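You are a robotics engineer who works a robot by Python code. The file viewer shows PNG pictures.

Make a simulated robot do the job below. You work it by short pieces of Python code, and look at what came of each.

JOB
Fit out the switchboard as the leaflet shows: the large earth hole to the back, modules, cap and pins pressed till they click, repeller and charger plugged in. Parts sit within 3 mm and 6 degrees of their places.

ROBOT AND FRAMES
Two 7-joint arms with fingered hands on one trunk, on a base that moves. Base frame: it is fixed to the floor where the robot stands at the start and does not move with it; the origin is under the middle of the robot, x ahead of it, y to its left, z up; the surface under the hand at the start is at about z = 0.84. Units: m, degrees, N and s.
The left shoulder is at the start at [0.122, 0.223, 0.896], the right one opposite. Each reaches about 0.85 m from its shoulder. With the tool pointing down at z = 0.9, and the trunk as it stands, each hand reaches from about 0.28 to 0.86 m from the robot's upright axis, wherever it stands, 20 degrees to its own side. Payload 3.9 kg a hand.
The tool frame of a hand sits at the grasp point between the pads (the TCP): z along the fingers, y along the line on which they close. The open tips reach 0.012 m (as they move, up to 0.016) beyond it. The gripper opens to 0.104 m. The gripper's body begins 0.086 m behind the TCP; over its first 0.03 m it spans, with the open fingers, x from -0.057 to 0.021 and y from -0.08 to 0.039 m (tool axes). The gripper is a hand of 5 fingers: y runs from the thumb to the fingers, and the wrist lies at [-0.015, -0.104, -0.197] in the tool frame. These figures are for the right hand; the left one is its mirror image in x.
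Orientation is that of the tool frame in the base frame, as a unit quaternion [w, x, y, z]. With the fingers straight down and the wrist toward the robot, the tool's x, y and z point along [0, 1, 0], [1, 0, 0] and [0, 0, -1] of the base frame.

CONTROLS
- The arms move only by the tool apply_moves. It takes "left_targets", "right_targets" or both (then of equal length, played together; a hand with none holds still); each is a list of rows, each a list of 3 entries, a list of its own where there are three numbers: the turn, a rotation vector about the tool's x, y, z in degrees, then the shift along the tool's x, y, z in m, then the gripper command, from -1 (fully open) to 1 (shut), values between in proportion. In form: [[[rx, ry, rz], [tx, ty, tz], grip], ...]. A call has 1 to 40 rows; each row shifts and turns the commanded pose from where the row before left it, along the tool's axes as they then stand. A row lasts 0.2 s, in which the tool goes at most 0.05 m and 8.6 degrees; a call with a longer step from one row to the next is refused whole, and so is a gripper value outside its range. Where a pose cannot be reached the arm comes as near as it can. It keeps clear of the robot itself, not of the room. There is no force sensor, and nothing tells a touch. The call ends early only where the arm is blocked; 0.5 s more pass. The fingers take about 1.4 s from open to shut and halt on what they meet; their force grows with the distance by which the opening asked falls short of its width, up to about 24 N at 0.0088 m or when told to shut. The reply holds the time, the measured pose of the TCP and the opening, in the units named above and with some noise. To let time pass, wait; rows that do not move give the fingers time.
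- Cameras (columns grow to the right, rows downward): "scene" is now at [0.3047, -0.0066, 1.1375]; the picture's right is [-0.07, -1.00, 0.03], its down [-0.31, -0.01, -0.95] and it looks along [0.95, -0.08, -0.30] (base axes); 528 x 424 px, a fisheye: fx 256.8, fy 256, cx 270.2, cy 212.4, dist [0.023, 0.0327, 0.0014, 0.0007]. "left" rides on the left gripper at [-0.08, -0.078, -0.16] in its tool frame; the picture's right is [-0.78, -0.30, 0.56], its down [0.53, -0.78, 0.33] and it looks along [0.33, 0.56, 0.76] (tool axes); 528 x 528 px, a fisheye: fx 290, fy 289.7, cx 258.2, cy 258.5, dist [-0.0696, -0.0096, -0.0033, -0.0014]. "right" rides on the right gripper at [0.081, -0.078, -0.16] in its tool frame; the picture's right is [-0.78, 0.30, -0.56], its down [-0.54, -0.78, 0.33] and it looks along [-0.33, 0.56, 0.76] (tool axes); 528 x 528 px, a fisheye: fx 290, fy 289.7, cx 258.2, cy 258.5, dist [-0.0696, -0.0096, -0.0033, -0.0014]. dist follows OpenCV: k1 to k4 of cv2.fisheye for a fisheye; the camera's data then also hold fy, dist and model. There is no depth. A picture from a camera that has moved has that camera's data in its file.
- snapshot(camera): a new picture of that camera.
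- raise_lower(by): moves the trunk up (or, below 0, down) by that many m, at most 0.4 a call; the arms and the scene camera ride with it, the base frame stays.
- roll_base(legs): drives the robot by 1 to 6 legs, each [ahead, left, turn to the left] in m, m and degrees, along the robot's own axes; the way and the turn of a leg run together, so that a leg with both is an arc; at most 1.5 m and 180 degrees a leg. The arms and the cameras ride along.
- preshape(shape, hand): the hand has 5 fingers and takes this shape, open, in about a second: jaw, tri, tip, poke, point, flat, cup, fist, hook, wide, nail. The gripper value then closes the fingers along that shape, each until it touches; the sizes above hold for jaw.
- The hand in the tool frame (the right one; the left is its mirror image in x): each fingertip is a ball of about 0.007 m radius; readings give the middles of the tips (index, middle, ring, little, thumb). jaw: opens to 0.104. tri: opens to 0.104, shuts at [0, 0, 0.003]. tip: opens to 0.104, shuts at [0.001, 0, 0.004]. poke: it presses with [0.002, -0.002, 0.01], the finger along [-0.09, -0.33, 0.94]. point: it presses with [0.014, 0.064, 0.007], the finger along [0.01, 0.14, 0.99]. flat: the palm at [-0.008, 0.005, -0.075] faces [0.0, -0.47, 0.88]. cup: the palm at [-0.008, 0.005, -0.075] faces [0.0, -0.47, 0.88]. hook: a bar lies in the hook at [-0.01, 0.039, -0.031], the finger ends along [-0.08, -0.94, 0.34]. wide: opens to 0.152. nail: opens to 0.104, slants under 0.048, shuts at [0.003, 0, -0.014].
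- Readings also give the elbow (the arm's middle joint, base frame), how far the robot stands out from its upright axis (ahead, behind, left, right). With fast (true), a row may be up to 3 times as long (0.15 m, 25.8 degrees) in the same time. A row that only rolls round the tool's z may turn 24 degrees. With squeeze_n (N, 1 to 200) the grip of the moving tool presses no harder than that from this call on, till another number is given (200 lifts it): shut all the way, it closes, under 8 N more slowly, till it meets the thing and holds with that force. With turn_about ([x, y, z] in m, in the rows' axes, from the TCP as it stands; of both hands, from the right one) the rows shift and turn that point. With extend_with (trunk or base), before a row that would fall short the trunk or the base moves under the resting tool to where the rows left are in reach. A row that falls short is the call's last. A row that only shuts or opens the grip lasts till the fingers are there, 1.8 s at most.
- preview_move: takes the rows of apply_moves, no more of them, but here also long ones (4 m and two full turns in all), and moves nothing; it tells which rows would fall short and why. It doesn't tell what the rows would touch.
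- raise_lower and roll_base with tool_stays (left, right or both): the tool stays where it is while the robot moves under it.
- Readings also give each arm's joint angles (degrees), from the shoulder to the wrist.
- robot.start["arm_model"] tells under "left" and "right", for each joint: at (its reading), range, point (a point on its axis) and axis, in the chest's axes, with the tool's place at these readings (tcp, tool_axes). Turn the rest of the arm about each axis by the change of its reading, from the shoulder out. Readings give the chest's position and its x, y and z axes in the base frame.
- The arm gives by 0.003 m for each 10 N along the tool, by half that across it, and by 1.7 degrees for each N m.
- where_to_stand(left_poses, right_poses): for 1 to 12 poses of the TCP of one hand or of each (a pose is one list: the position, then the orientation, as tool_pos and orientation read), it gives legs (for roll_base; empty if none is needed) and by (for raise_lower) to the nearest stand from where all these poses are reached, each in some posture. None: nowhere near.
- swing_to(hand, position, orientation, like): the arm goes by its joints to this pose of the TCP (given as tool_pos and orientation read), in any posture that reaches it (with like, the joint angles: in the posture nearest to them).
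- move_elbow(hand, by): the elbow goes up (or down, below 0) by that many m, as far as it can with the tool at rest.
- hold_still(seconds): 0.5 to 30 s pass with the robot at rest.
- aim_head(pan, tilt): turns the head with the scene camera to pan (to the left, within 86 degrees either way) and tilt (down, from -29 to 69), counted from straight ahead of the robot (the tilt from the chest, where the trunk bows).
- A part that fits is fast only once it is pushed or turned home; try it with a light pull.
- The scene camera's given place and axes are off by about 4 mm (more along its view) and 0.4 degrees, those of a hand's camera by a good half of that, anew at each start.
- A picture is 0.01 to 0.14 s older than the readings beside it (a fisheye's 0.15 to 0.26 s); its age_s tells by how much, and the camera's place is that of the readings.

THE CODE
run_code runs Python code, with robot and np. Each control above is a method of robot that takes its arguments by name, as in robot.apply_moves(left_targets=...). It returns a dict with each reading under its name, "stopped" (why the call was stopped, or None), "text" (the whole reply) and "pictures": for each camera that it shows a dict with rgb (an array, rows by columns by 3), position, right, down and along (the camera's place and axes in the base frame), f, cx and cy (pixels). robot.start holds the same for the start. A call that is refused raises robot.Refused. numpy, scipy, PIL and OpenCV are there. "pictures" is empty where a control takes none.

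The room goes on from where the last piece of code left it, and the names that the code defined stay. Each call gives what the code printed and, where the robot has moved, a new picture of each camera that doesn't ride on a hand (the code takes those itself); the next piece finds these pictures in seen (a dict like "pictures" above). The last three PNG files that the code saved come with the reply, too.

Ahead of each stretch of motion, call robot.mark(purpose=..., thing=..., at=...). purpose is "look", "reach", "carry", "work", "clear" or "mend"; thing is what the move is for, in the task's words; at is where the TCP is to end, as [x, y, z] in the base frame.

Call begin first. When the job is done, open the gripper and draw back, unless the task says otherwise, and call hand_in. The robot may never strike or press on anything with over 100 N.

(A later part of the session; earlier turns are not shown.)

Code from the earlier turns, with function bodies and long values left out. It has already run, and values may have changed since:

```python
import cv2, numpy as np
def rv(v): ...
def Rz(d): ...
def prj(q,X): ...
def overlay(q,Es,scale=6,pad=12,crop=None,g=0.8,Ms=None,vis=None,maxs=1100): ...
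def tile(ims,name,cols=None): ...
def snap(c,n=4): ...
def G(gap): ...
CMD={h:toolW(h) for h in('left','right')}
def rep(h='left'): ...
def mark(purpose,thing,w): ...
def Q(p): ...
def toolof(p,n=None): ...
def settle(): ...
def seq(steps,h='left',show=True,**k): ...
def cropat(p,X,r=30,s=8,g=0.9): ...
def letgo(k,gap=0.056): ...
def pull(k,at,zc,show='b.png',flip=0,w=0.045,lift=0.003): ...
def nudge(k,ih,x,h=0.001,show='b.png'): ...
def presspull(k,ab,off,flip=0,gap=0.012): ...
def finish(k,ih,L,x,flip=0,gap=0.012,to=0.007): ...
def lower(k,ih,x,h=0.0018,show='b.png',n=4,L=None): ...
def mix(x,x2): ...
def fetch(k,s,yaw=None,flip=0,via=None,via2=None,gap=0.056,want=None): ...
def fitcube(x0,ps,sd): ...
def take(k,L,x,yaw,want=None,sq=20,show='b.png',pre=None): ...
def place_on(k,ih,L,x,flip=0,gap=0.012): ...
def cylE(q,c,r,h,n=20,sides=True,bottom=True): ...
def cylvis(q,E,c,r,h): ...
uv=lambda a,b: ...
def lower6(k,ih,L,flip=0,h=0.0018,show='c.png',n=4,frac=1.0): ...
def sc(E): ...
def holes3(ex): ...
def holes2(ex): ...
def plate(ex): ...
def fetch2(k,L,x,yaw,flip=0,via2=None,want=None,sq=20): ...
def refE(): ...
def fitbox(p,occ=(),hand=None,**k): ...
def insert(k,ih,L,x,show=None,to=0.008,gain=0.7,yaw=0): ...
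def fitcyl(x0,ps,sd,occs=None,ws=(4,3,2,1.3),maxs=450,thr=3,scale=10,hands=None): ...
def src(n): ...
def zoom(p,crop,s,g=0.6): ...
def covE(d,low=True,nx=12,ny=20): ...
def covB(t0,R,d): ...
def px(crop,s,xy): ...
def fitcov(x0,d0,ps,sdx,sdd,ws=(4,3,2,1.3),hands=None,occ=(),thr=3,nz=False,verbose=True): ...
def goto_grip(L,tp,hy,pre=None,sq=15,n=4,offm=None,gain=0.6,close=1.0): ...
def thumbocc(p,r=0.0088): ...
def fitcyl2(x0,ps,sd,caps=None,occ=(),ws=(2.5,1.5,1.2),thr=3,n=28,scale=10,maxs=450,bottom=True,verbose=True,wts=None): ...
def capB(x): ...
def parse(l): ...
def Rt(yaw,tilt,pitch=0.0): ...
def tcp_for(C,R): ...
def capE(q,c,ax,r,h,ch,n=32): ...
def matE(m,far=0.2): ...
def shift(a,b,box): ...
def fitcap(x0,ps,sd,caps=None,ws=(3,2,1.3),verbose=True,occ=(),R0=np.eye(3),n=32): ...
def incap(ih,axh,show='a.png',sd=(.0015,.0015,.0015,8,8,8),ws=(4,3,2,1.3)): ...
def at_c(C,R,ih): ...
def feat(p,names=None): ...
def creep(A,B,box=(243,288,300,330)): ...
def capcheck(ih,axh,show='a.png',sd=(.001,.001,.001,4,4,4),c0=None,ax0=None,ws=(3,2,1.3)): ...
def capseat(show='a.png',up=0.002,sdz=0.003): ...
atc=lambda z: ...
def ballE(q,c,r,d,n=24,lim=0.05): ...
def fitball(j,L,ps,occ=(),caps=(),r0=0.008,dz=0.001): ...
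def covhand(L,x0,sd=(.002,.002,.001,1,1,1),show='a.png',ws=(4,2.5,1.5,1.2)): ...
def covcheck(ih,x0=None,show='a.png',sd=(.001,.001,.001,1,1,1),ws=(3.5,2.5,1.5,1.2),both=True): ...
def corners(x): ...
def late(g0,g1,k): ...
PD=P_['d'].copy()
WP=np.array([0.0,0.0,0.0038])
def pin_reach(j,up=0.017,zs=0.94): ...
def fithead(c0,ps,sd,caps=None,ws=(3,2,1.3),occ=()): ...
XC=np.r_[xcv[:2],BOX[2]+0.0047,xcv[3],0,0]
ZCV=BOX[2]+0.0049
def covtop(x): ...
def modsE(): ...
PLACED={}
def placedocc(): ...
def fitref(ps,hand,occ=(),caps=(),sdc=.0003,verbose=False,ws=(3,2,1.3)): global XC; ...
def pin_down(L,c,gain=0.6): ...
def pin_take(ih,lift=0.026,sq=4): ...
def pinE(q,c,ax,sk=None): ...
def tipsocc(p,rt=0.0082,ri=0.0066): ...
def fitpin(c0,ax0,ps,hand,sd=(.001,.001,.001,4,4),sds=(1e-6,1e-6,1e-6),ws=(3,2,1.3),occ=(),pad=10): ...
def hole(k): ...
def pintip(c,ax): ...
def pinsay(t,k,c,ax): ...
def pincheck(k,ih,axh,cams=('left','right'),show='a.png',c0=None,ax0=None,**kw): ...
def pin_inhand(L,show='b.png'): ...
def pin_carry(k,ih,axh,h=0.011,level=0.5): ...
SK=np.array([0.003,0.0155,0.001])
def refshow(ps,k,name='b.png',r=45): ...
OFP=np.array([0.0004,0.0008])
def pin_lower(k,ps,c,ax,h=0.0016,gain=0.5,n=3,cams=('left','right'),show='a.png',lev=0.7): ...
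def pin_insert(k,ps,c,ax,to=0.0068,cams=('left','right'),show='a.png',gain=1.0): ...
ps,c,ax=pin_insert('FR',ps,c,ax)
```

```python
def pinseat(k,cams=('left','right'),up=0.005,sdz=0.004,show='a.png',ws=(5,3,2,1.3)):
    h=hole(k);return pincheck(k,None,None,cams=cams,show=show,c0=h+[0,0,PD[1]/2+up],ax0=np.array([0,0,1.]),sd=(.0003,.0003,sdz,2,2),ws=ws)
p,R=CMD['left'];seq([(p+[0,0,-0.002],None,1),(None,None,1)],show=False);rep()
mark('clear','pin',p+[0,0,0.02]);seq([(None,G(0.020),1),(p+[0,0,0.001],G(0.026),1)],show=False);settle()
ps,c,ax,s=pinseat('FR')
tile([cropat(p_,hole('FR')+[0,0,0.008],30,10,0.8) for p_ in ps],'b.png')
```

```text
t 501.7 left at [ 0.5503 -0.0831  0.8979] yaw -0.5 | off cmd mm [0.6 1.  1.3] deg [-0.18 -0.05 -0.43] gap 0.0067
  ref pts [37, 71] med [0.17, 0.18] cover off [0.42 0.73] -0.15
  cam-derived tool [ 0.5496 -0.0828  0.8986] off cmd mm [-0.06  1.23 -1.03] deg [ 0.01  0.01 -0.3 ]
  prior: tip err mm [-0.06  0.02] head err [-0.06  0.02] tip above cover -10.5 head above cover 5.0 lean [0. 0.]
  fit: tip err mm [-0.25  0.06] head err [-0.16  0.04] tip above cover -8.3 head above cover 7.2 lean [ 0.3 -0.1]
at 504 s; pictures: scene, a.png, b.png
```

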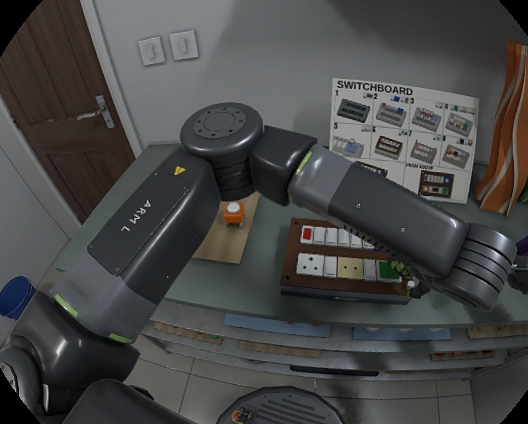

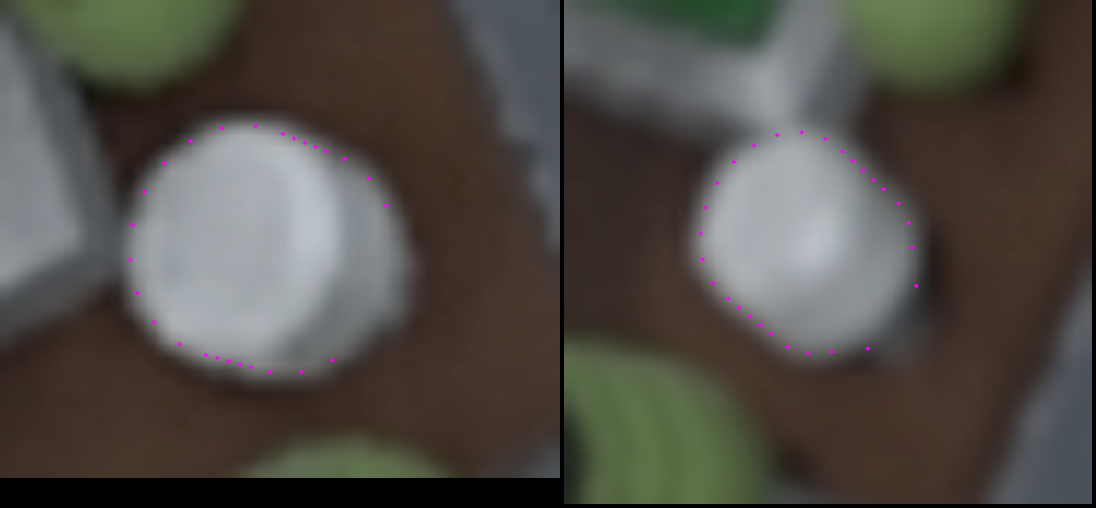

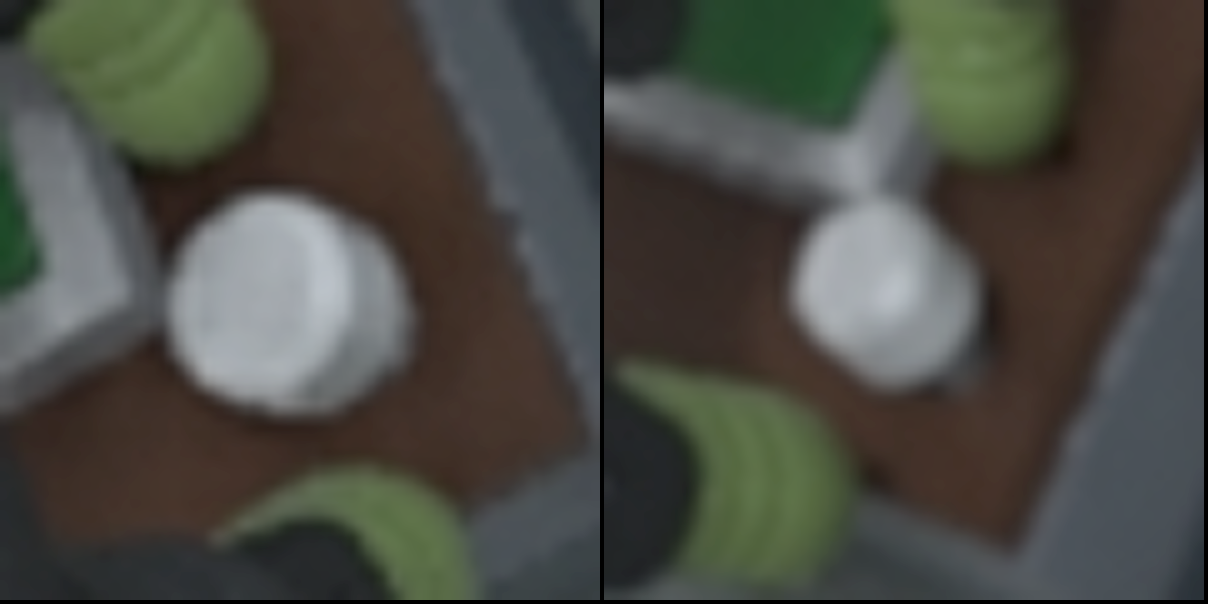

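```python
def pinB(c): return [(c,Rz(a),np.array([0.0066,0.0045,0.0042])) for a in (0,45,90,135)]
PLACED['FR']=pinB(c);PINC={'FR':c.copy()}
Lp0,cp=pin_reach(2)
Lp1,cp1,ihp=pin_down(Lp0,cp)
assert abs(ihp[0])<0.002 and abs(ihp[1])<0.002 and abs(ihp[2]-0.0038)<0.0012,ihp
Lp2=pin_take(ihp);ihp,axp=pin_inhand(Lp2,'c.png')
```

```text
t 508.6 left at [0.8324 0.4353 0.8898] yaw -0.0 | off cmd mm [ 1.7 -2.2  0.2] deg [-0.04 -0.18 -0.03] gap 0.0265
  cam-derived tool [0.8322 0.4368 0.8884] off cmd mm [ 1.45 -0.71 -1.25] deg [-0.04  0.01 -0.11]
  moved from the earlier fit by [0.5 0.9 0. ]
  cam-derived tool [0.8312 0.4398 0.8722] off cmd mm [ 0.95  1.15 -0.68] deg [-0.   -0.02 -0.27]
  head in hand [-0.66  1.05  3.22] [0.0001, 0.0174, 0.0032] [-0.0005, -0.0199, 0.0027]
  correction [ 1.1 -0.7  0. ]
t 513.9 left at [0.8328 0.4379 0.899 ] yaw -0.0 | off cmd mm [ 1.6 -0.2  0.2] deg [-0.04 -0.18 -0.03] gap 0.009
  in hand [1.28 0.31 3.7 ] axis [ 0.015  0.039 -0.999] [1.8 2.1]
at 514 s; pictures: scene, a.png, b.png, c.png
```

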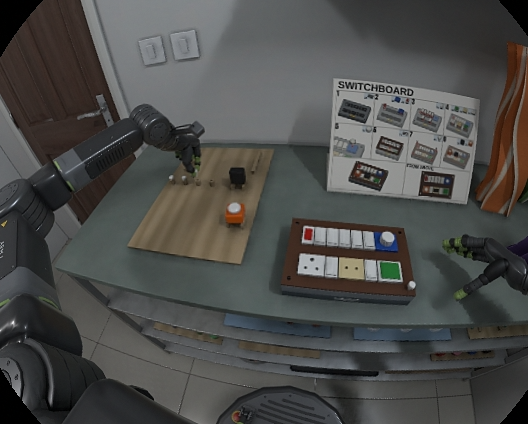

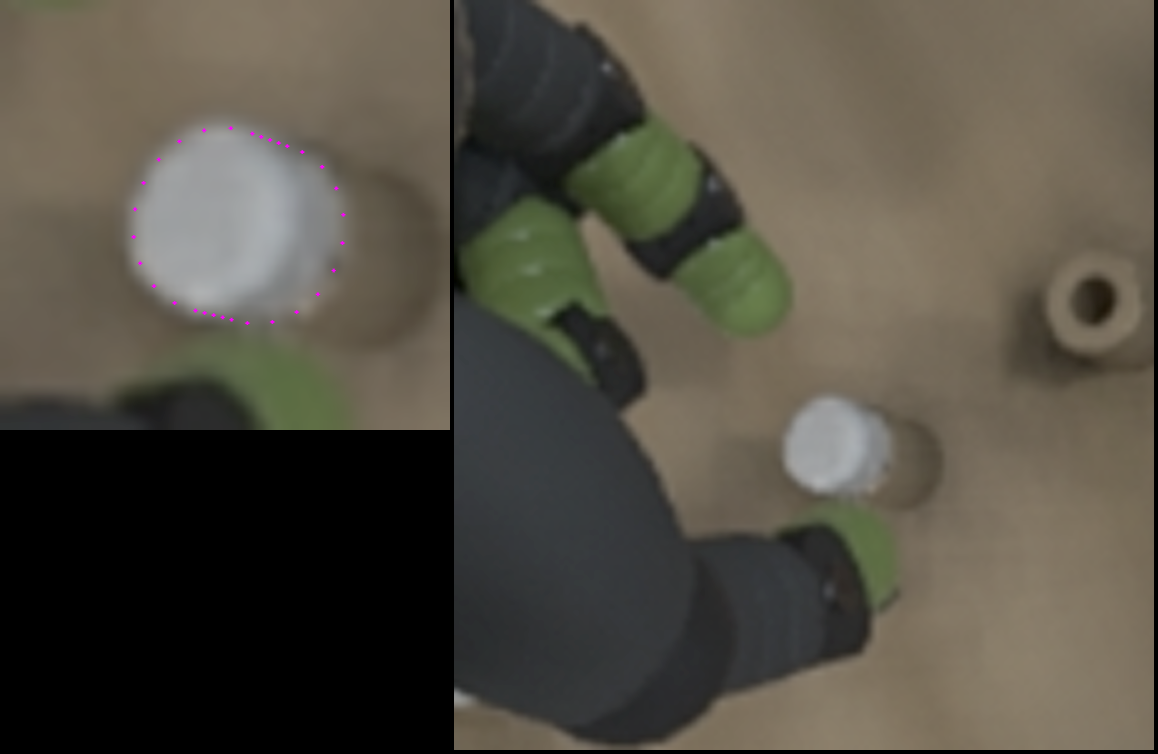

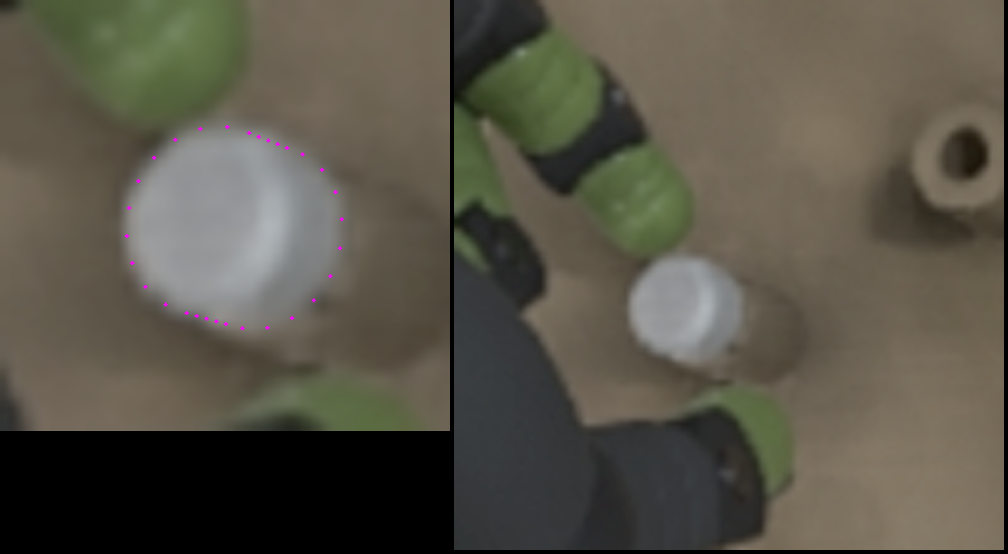

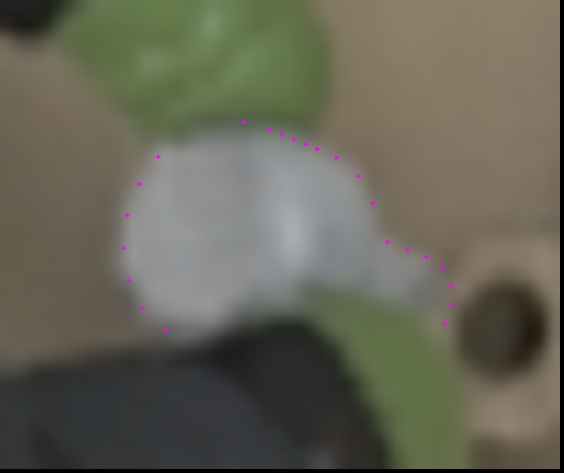

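```python
pin_carry('BR',ihp,axp,level=0.3)
ps,c,ax,s=pincheck('BR',ihp,axp,ws=(4,3,2,1.3),sd=(.001,.001,.001,6,6))
```

```text
t 518.7 left at [ 0.6865 -0.0854  0.9176] yaw -0.2 | off cmd mm [ 1.   1.3 -0.8] deg [-0.11 -0.23 -0.19] gap 0.009
  ref pts [193, 236] med [0.15, 0.21] cover off [0.3  0.71] -0.15
  cam-derived tool [ 0.6871 -0.0845  0.9172] off cmd mm [ 1.61  2.25 -1.21] deg [-0.25 -0.2  -0.1 ]
  prior: tip err mm [1.72 2.14] head err [2.31 2.44] tip above cover 9.8 head above cover 25.3 lean [1.7 0.9]
  fit: tip err mm [3.08 2.89] head err [2.35 2.42] tip above cover 10.2 head above cover 25.7 lean [-2.1 -1.4]
at 519 s; pictures: scene, a.png
```

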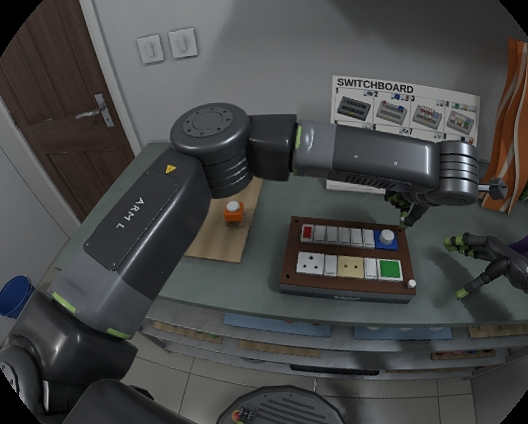

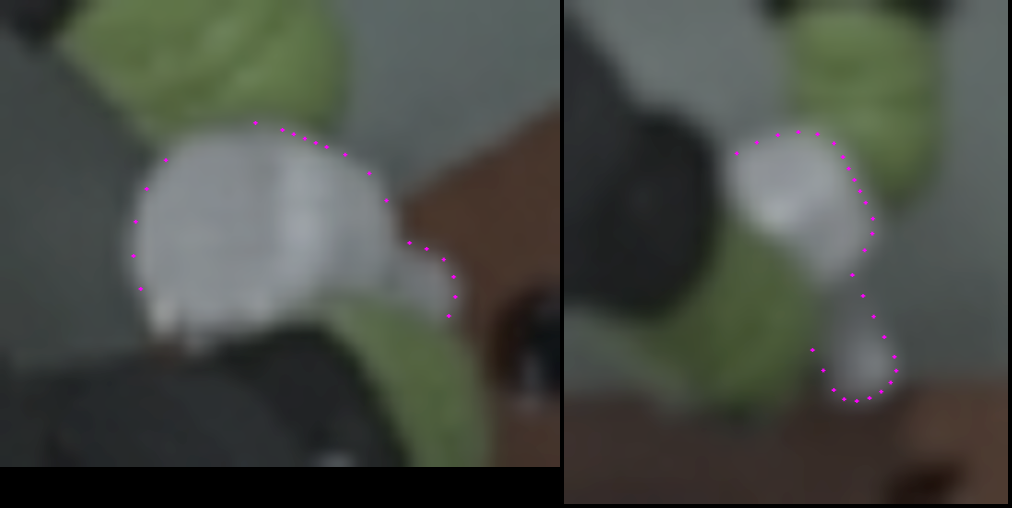

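```python
ps,c,ax=pin_lower('BR',ps,c,ax,gain=0.7)
```

```text
ref pts [175, 226] med [0.14, 0.21] cover off [0.35 0.69] -0.15
  cam-derived tool [ 0.6843 -0.086   0.9099] off cmd mm [ 0.43  2.3  -0.01] deg [ 0.12 -0.11 -0.09]
  prior: tip err mm [-0.38  1.23] head err [-0.57  0.96] tip above cover 2.8 head above cover 18.3 lean [-0.5 -0.8]
  fit: tip err mm [-0.49  0.75] head err [-0.86  0.73] tip above cover 2.9 head above cover 18.4 lean [-1.1 -0.1]
at 521 s; pictures: scene, a.png
```

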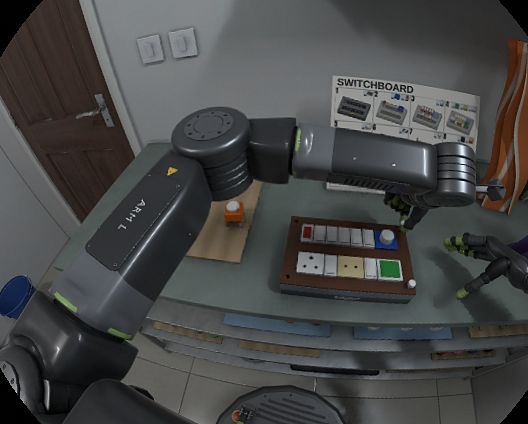

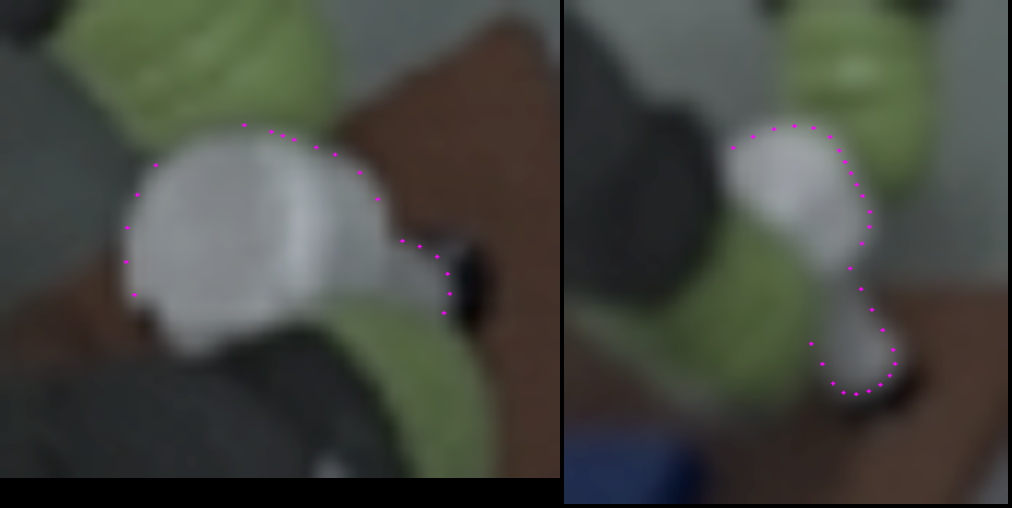

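```python
ps,c,ax=pin_insert('BR',ps,c,ax,to=0.0058,gain=0.85)
```

```text
t 522.8 left at [ 0.6848 -0.088   0.8973] yaw -0.0 | off cmd mm [ 0.6  0.9 -0. ] deg [ 0.25 -0.25 -0.03] gap 0.0086
  ref pts [174, 213] med [0.15, 0.19] cover off [0.23 0.67] -0.18
  cam-derived tool [ 0.6852 -0.0872  0.8979] off cmd mm [0.92 1.65 0.56] deg [-0.   -0.21 -0.05]
  prior: tip err mm [ 0.51 -0.57] head err [ 0.1  -0.55] tip above cover -9.1 head above cover 6.4 lean [-1.2  0.1]
  fit: tip err mm [1.05 0.16] head err [0.31 0.48] tip above cover -8.1 head above cover 7.4 lean [-2.2  0.9]
at 523 s; pictures: scene, a.png
```

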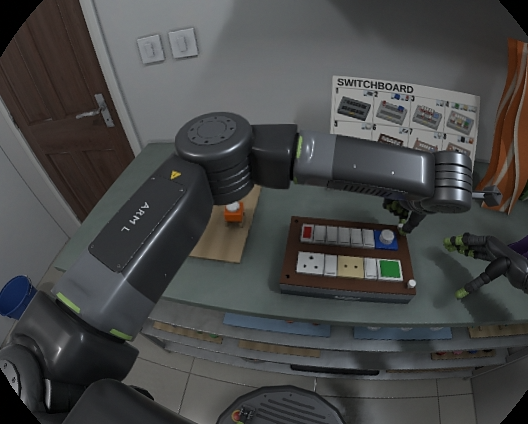

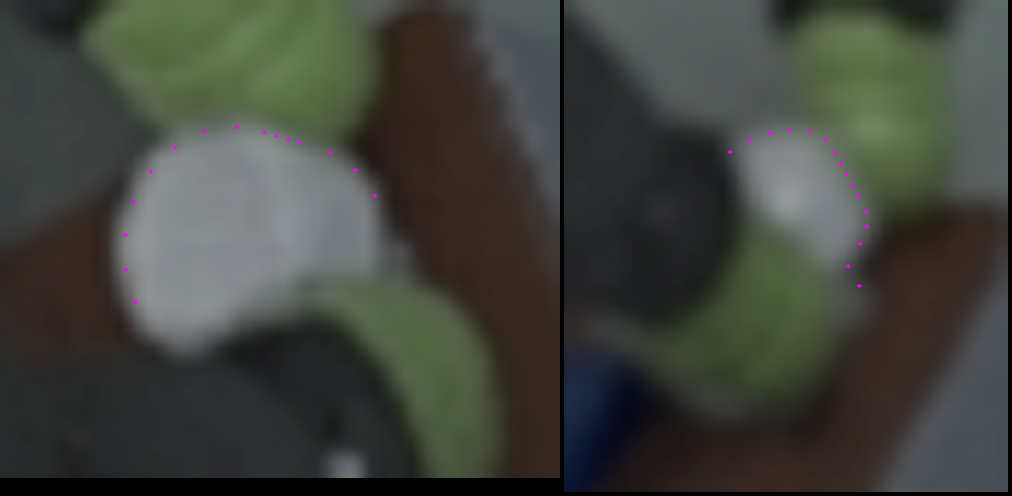

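```python
def pin_release(k,cams=('left','right')):
    p,R=CMD['left'];mark('clear','pin',p+[0,0,0.02]);seq([(None,G(0.020),1),(p+[0,0,0.003],G(0.026),1)],show=False);settle()
    ps,c,ax,s=pinseat(k,cams=cams,up=0.007);PLACED[k]=pinB(c);PINC[k]=c.copy()
    tile([cropat(p_,hole(k)+[0,0,0.008],30,10,0.8) for p_ in ps],'b.png');return ps,c,ax
ps,c,ax=pin_release('BR')
```

```text
ref pts [173, 210] med [0.14, 0.18] cover off [0.16 0.64] -0.21
  cam-derived tool [ 0.684  -0.0868  0.8993] off cmd mm [-0.26  2.09 -0.99] deg [ 0.04  0.01 -0.07]
  prior: tip err mm [0.03 0.02] head err [0.03 0.02] tip above cover -8.5 head above cover 7.0 lean [0. 0.]
  fit: tip err mm [0.01 0.12] head err [-0.07  0.21] tip above cover -7.7 head above cover 7.8 lean [-0.2  0.3]
at 525 s; pictures: scene, a.png, b.png
```

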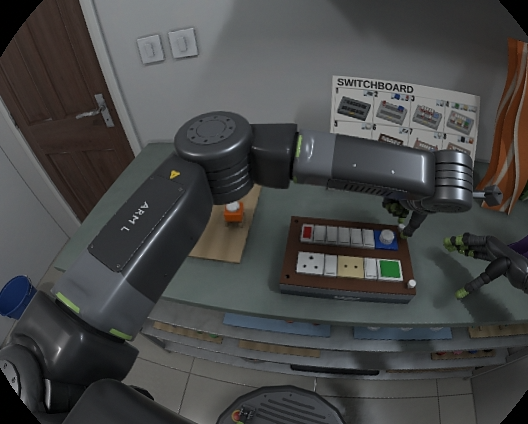

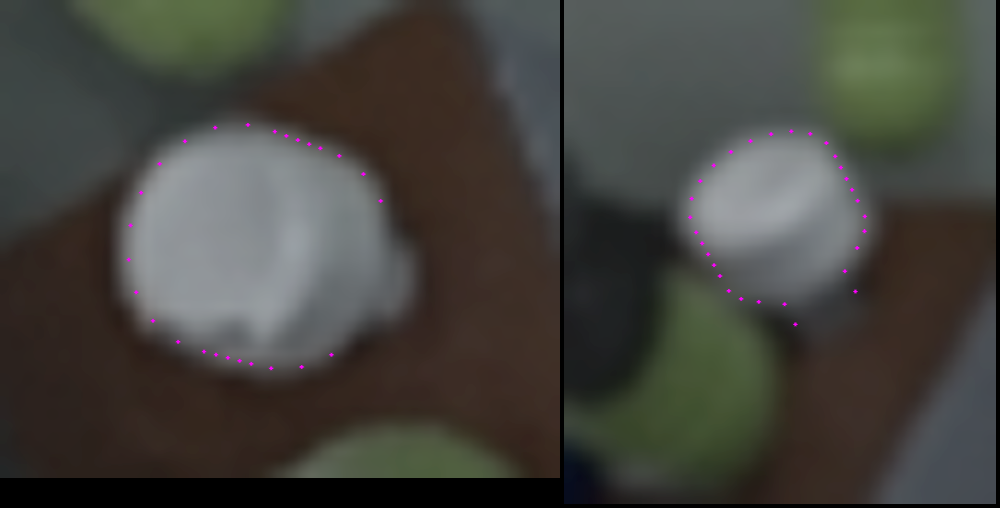

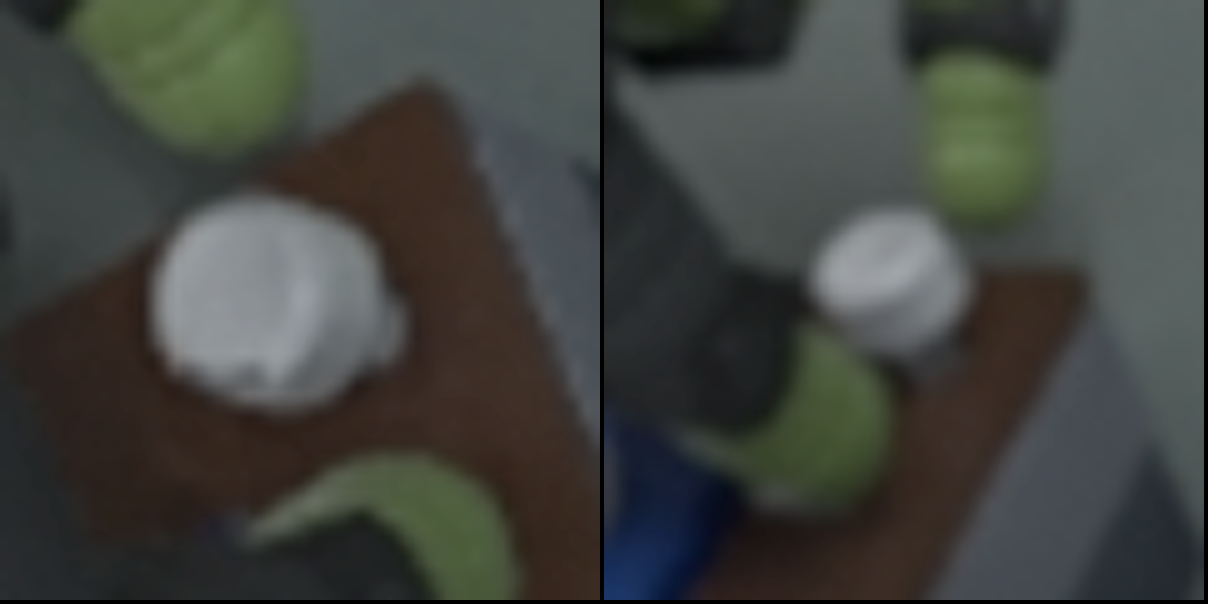

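```python
def pin_take(ih,lift=0.026,sq=4):
    p,R=CMD['left'];e=R@(ih-WP);e[2]=0;print('  correction',(e*1e3).round(1))
    steps=[(p+e*0.55,None,1)] if abs(e[1])>0.0009 or abs(e[0])>0.0014 else []
    seq(steps+[(None,1.0,1)],show=False,squeeze_n=sq);p=CMD['left'][0]
    mark('carry','pin',p+[0,0,lift]);seq([(p+[0,0,0.006],None,1),(p+[0,0,0.013],None,1),(p+[0,0,lift],None,2)],show=False);settle();rep()
    return snap('left')
Lp0,cp=pin_reach(1)
Lp1,cp1,ihp=pin_down(Lp0,cp)
assert abs(ihp[0])<0.002 and abs(ihp[1])<0.0022 and abs(ihp[2]-0.0038)<0.0012,ihp
Lp2=pin_take(ihp);ihp,axp=pin_inhand(Lp2,'c.png')
```

```text
t 529.8 left at [0.8323 0.4819 0.8896] yaw -0.3 | off cmd mm [ 2.1  1.4 -0. ] deg [ 0.02 -0.09 -0.28] gap 0.0285
  cam-derived tool [0.8333 0.4818 0.8896] off cmd mm [ 3.15  1.29 -0.04] deg [-0.06  0.05 -0.13]
  moved from the earlier fit by [1.9 1.5 0. ]
  cam-derived tool [0.8321 0.4798 0.8734] off cmd mm [ 1.64 -1.64  1.04] deg [-0.13 -0.02 -0.22]
  head in hand [ 1.01 -1.02  4.66] [-0.0001, 0.0183, 0.0038] [0.0003, -0.0196, 0.0031]
  correction [-1.  1.  0.]
t 535.3 left at [0.8314 0.4827 0.8981] yaw -0.3 | off cmd mm [ 1.5  0.7 -0.2] deg [ 0.02 -0.09 -0.28] gap 0.007
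  in hand [-0.44 -1.11  3.9 ] axis [-0.018 -0.004 -1.   ] [1.  1.3]
at 535 s; pictures: scene, a.png, b.png, c.png
```

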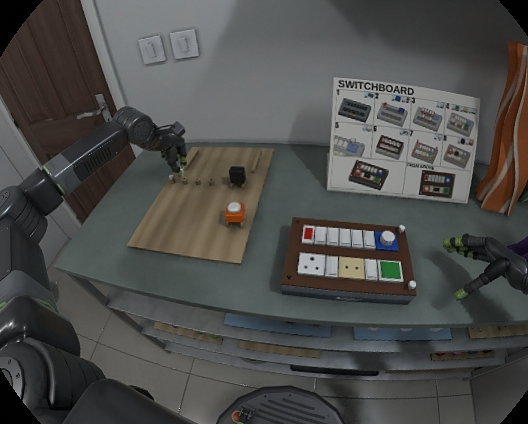

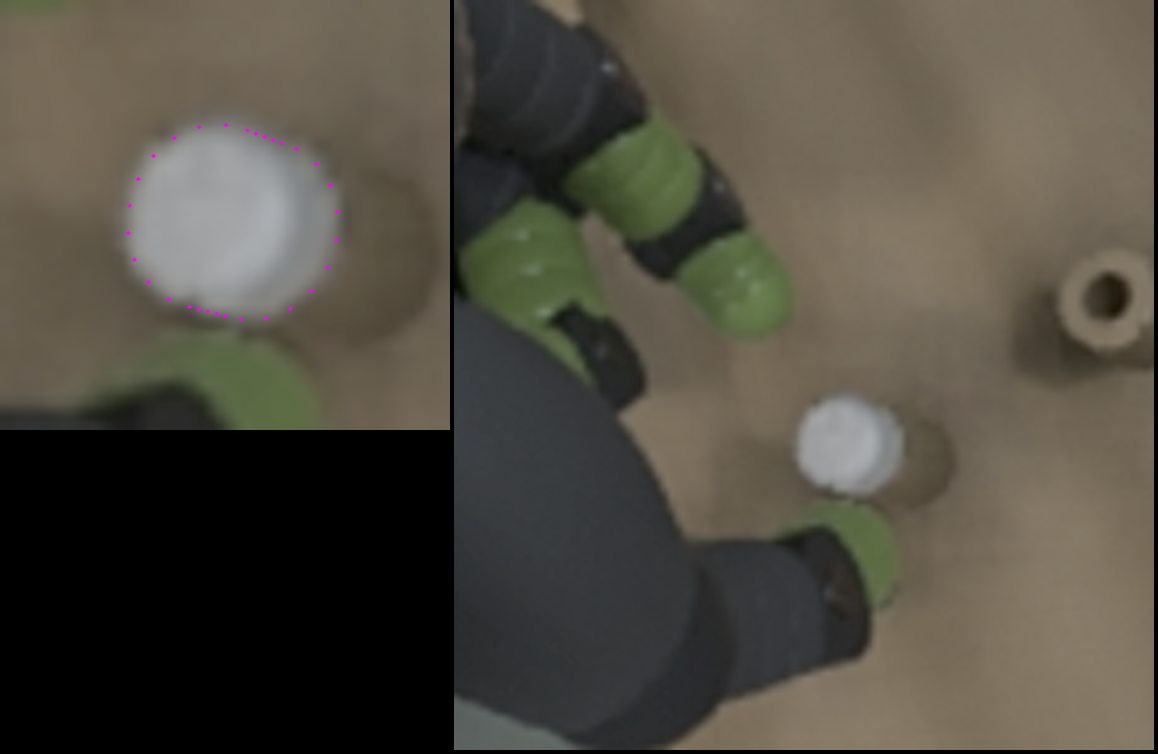

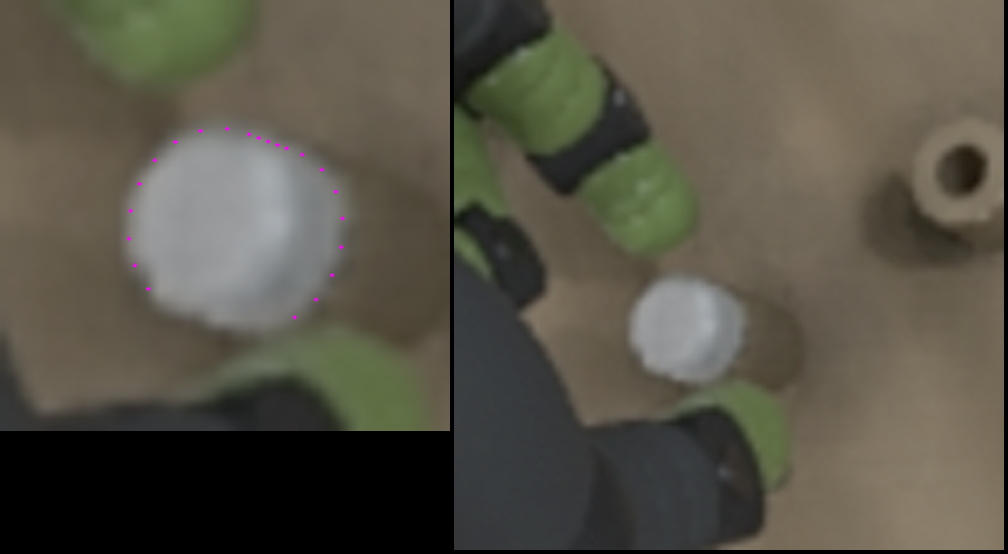

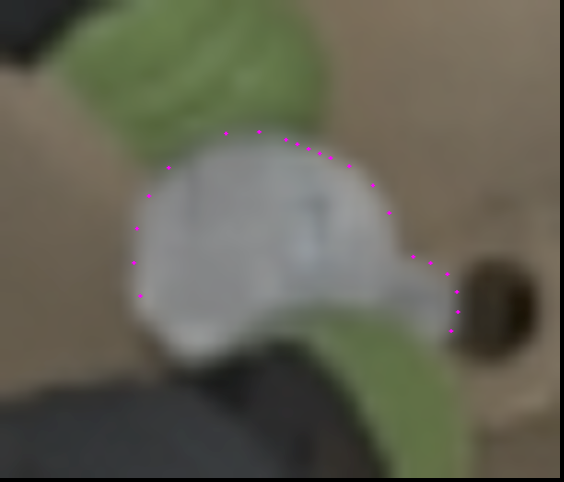

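```python
pin_carry('BL',ihp,axp,level=0.5)
ps,c,ax,s=pincheck('BL',ihp,axp,ws=(4,3,2,1.3),sd=(.001,.001,.0007,4,4))
refshow(ps,'BL',r=32)
```

```text
t 539.1 left at [0.6887 0.1415 0.9202] yaw -0.2 | off cmd mm [2.2 0.9 1.6] deg [ 0.24 -0.16 -0.19] gap 0.007
  ref pts [205, 232] med [0.15, 0.2] cover off [0.26 0.63] -0.2
  cam-derived tool [0.6881 0.142  0.9205] off cmd mm [1.64 1.47 1.81] deg [ 0.12 -0.01 -0.12]
  prior: tip err mm [1.61 1.52] head err [1.66 1.3 ] tip above cover 12.8 head above cover 28.3 lean [ 0.1 -0.6]
  fit: tip err mm [1.64 1.5 ] head err [1.45 1.08] tip above cover 13.2 head above cover 28.7 lean [-0.5 -1.2]
at 540 s; pictures: scene, a.png, b.png
```

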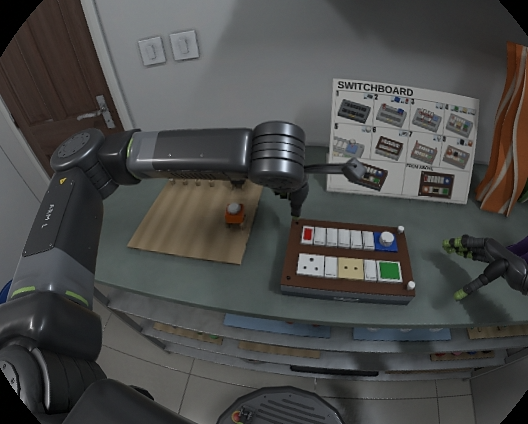

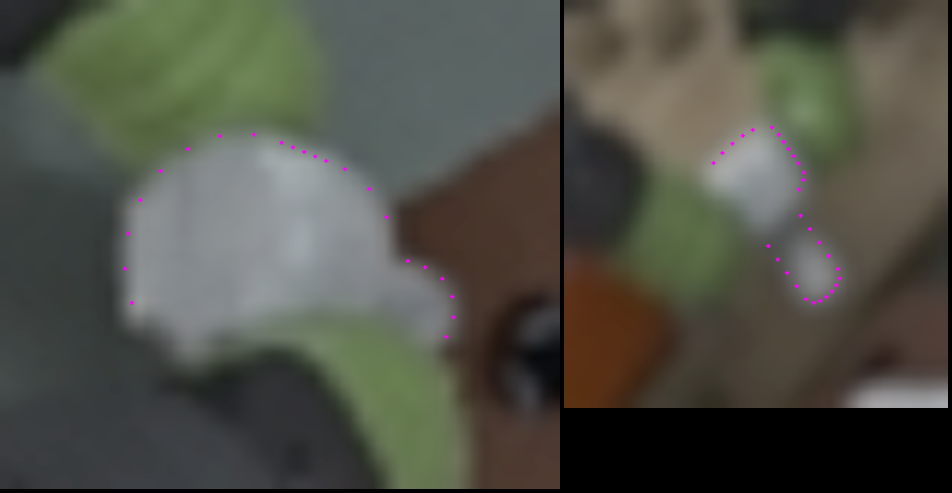

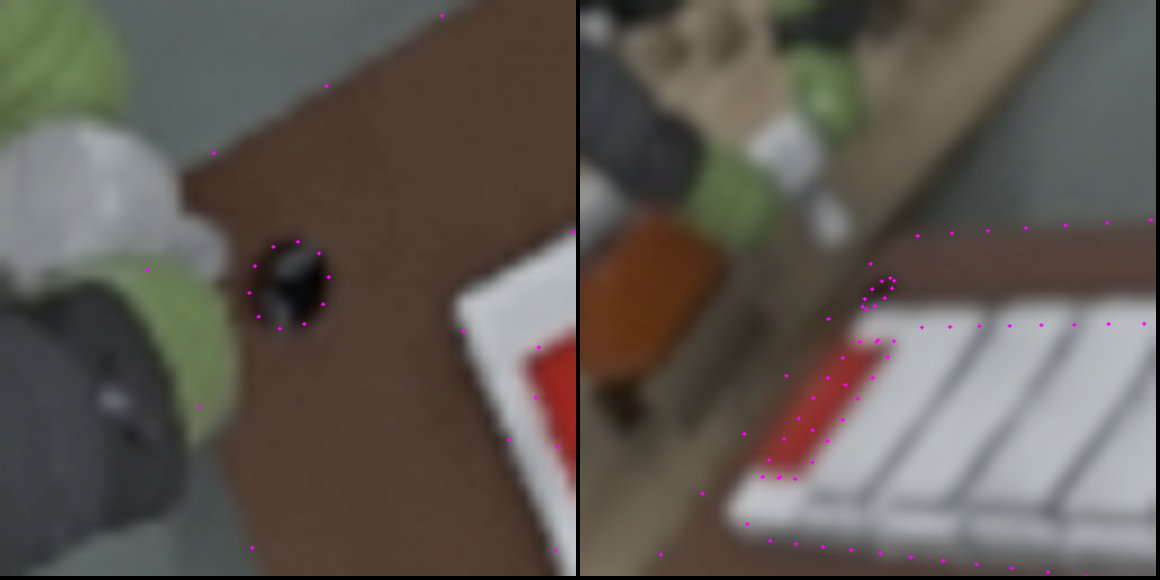

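```python
ps,c,ax=pin_lower('BL',ps,c,ax,gain=0.6,n=4)
```

```text
ref pts [187, 223] med [0.16, 0.19] cover off [0.27 0.63] -0.24
  cam-derived tool [0.6867 0.1418 0.9079] off cmd mm [ 0.91  1.95 -0.68] deg [ 0.44 -0.08 -0.15]
  prior: tip err mm [0.02 1.02] head err [-0.06  0.79] tip above cover 0.6 head above cover 16.1 lean [-0.2 -0.7]
  fit: tip err mm [-0.06  0.99] head err [-0.09  0.72] tip above cover 0.5 head above cover 16.0 lean [-0.1 -0.8]
at 541 s; pictures: scene, a.png
```

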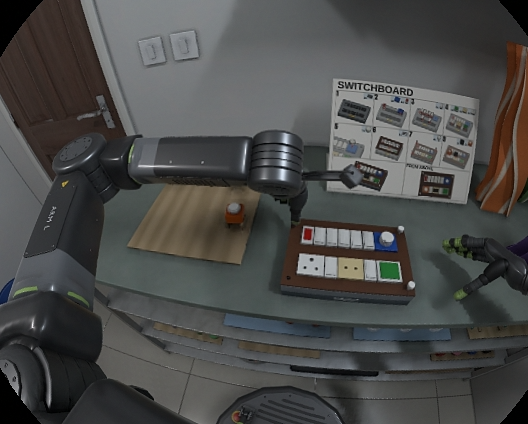

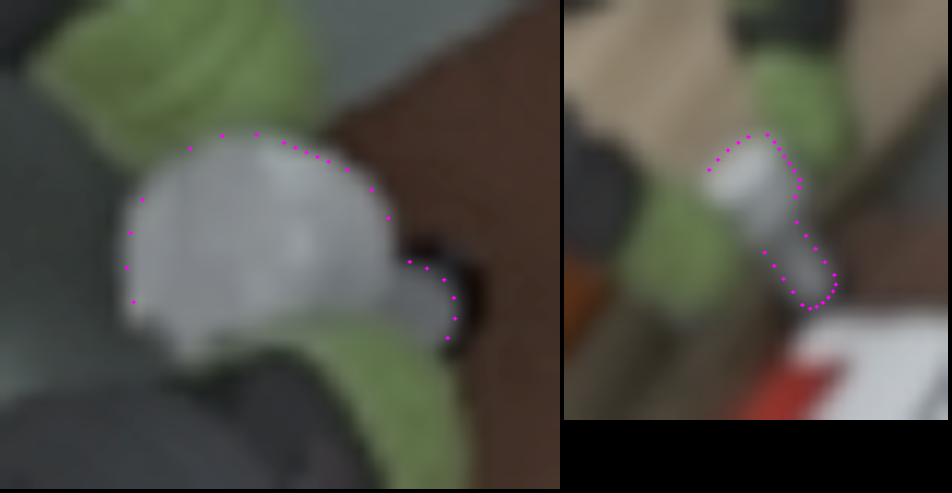

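```python
ps,c,ax=pin_insert('BL',ps,c,ax,to=0.0056,gain=0.85,show='c.png')
assert c[2]-PD[1]/2-ZCV<0.009
ps,c,ax=pin_release('BL')
```

```text
t 543.4 left at [0.687  0.141  0.9005] yaw -0.1 | off cmd mm [1.2 2.  2.4] deg [ 0.4  -0.15 -0.09] gap 0.0075
  ref pts [175, 226] med [0.15, 0.19] cover off [0.25 0.64] -0.23
  cam-derived tool [0.6869 0.1405 0.8991] off cmd mm [1.07 1.52 0.95] deg [ 0.33 -0.14 -0.1 ]
  prior: tip err mm [ 0.19 -0.33] head err [ 0.14 -0.56] tip above cover -8.3 head above cover 7.2 lean [-0.1 -0.7]
  fit: tip err mm [ 0.18 -0.19] head err [ 0.15 -0.45] tip above cover -7.5 head above cover 8.0 lean [-0.1 -0.8]
  ref pts [176, 225] med [0.17, 0.19] cover off [0.23 0.62] -0.23
  cam-derived tool [0.687  0.1406 0.8997] off cmd mm [ 1.16  1.59 -1.39] deg [ 0.4  -0.02 -0.1 ]
  prior: tip err mm [0.   0.01] head err [0.   0.01] tip above cover -8.5 head above cover 7.0 lean [0. 0.]
  fit: tip err mm [ 0.05 -0.06] head err [ 0.1  -0.23] tip above cover -7.9 head above cover 7.6 lean [ 0.1 -0.5]
at 546 s; pictures: scene, c.png, a.png, b.png
```

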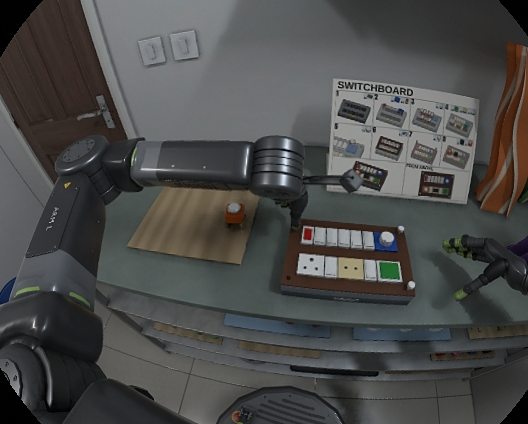

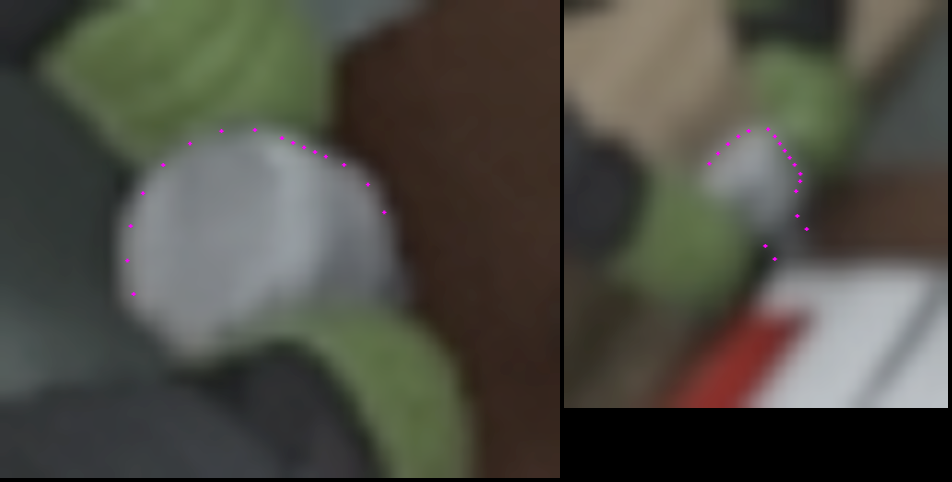

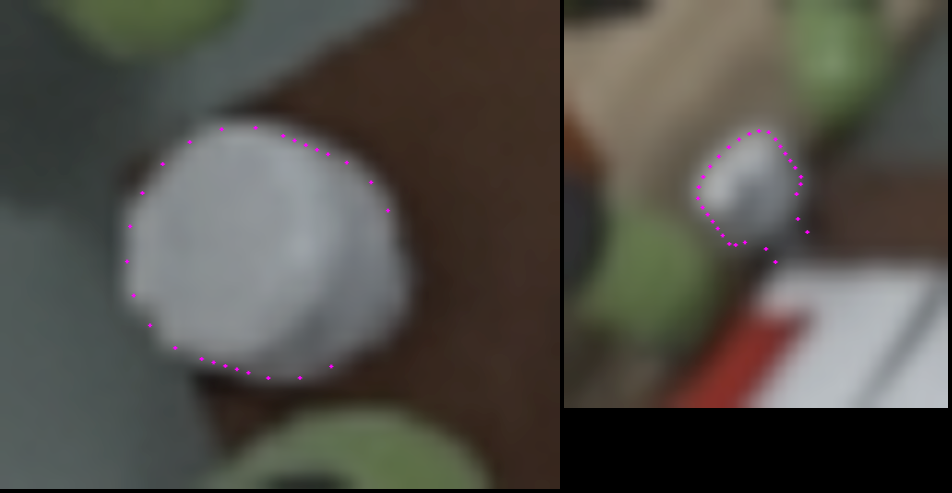

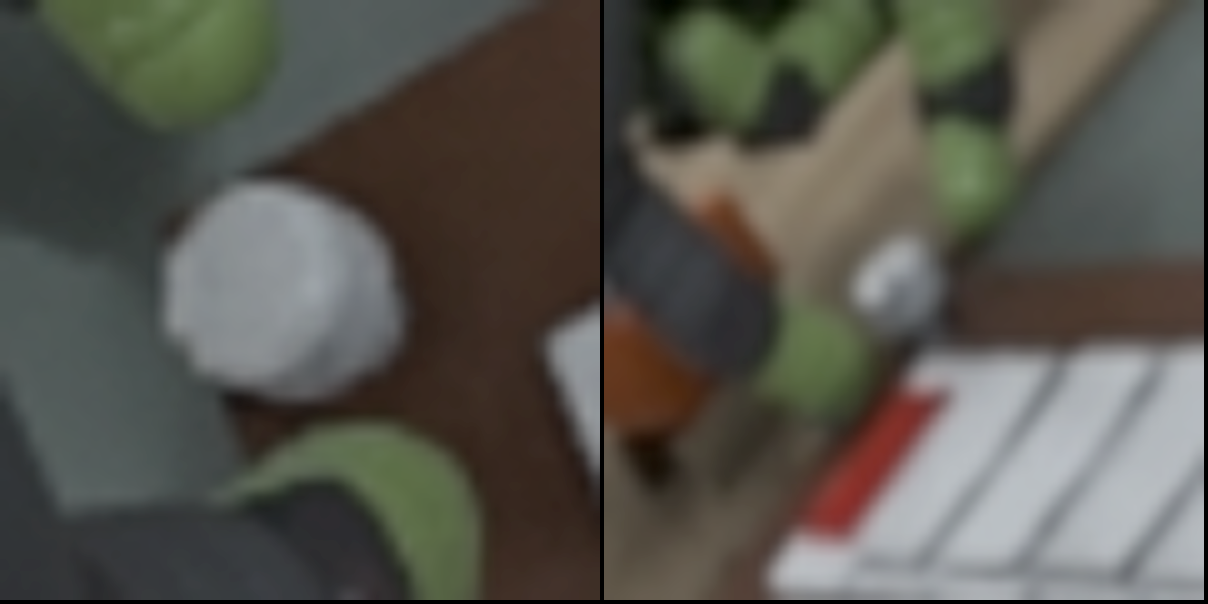

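```python
Lp0,cp=pin_reach(0)
Lp1,cp1,ihp=pin_down(Lp0,cp)
assert abs(ihp[0])<0.002 and abs(ihp[1])<0.0022 and abs(ihp[2]-0.0038)<0.0012,ihp
Lp2=pin_take(ihp);ihp,axp=pin_inhand(Lp2,'c.png')
```

```text
t 549.6 left at [0.8345 0.5242 0.8909] yaw -0.3 | off cmd mm [4.8 0.9 1.3] deg [ 0.12 -0.16 -0.35] gap 0.0278
  cam-derived tool [0.8336 0.5234 0.89  ] off cmd mm [3.9  0.13 0.36] deg [-0.01 -0.12 -0.25]
  moved from the earlier fit by [ 0.7 -0.8  0. ]
  cam-derived tool [0.83   0.5241 0.8728] off cmd mm [1.52 1.71 0.59] deg [-0.03 -0.06 -0.1 ]
  head in hand [1.5  0.19 3.81] [-0.0001, 0.0176, 0.0046] [0.0, -0.0191, 0.0026]
  correction [0.2 1.5 0. ]
t 554.9 left at [0.8301 0.5234 0.8998] yaw -0.3 | off cmd mm [1.6 0.2 1.6] deg [ 0.12 -0.16 -0.35] gap 0.0093
  in hand [ 1.55 -0.67  3.73] axis [ 0.013 -0.021 -1.   ] [1.3 1.4]
at 555 s; pictures: scene, a.png, b.png, c.png
```

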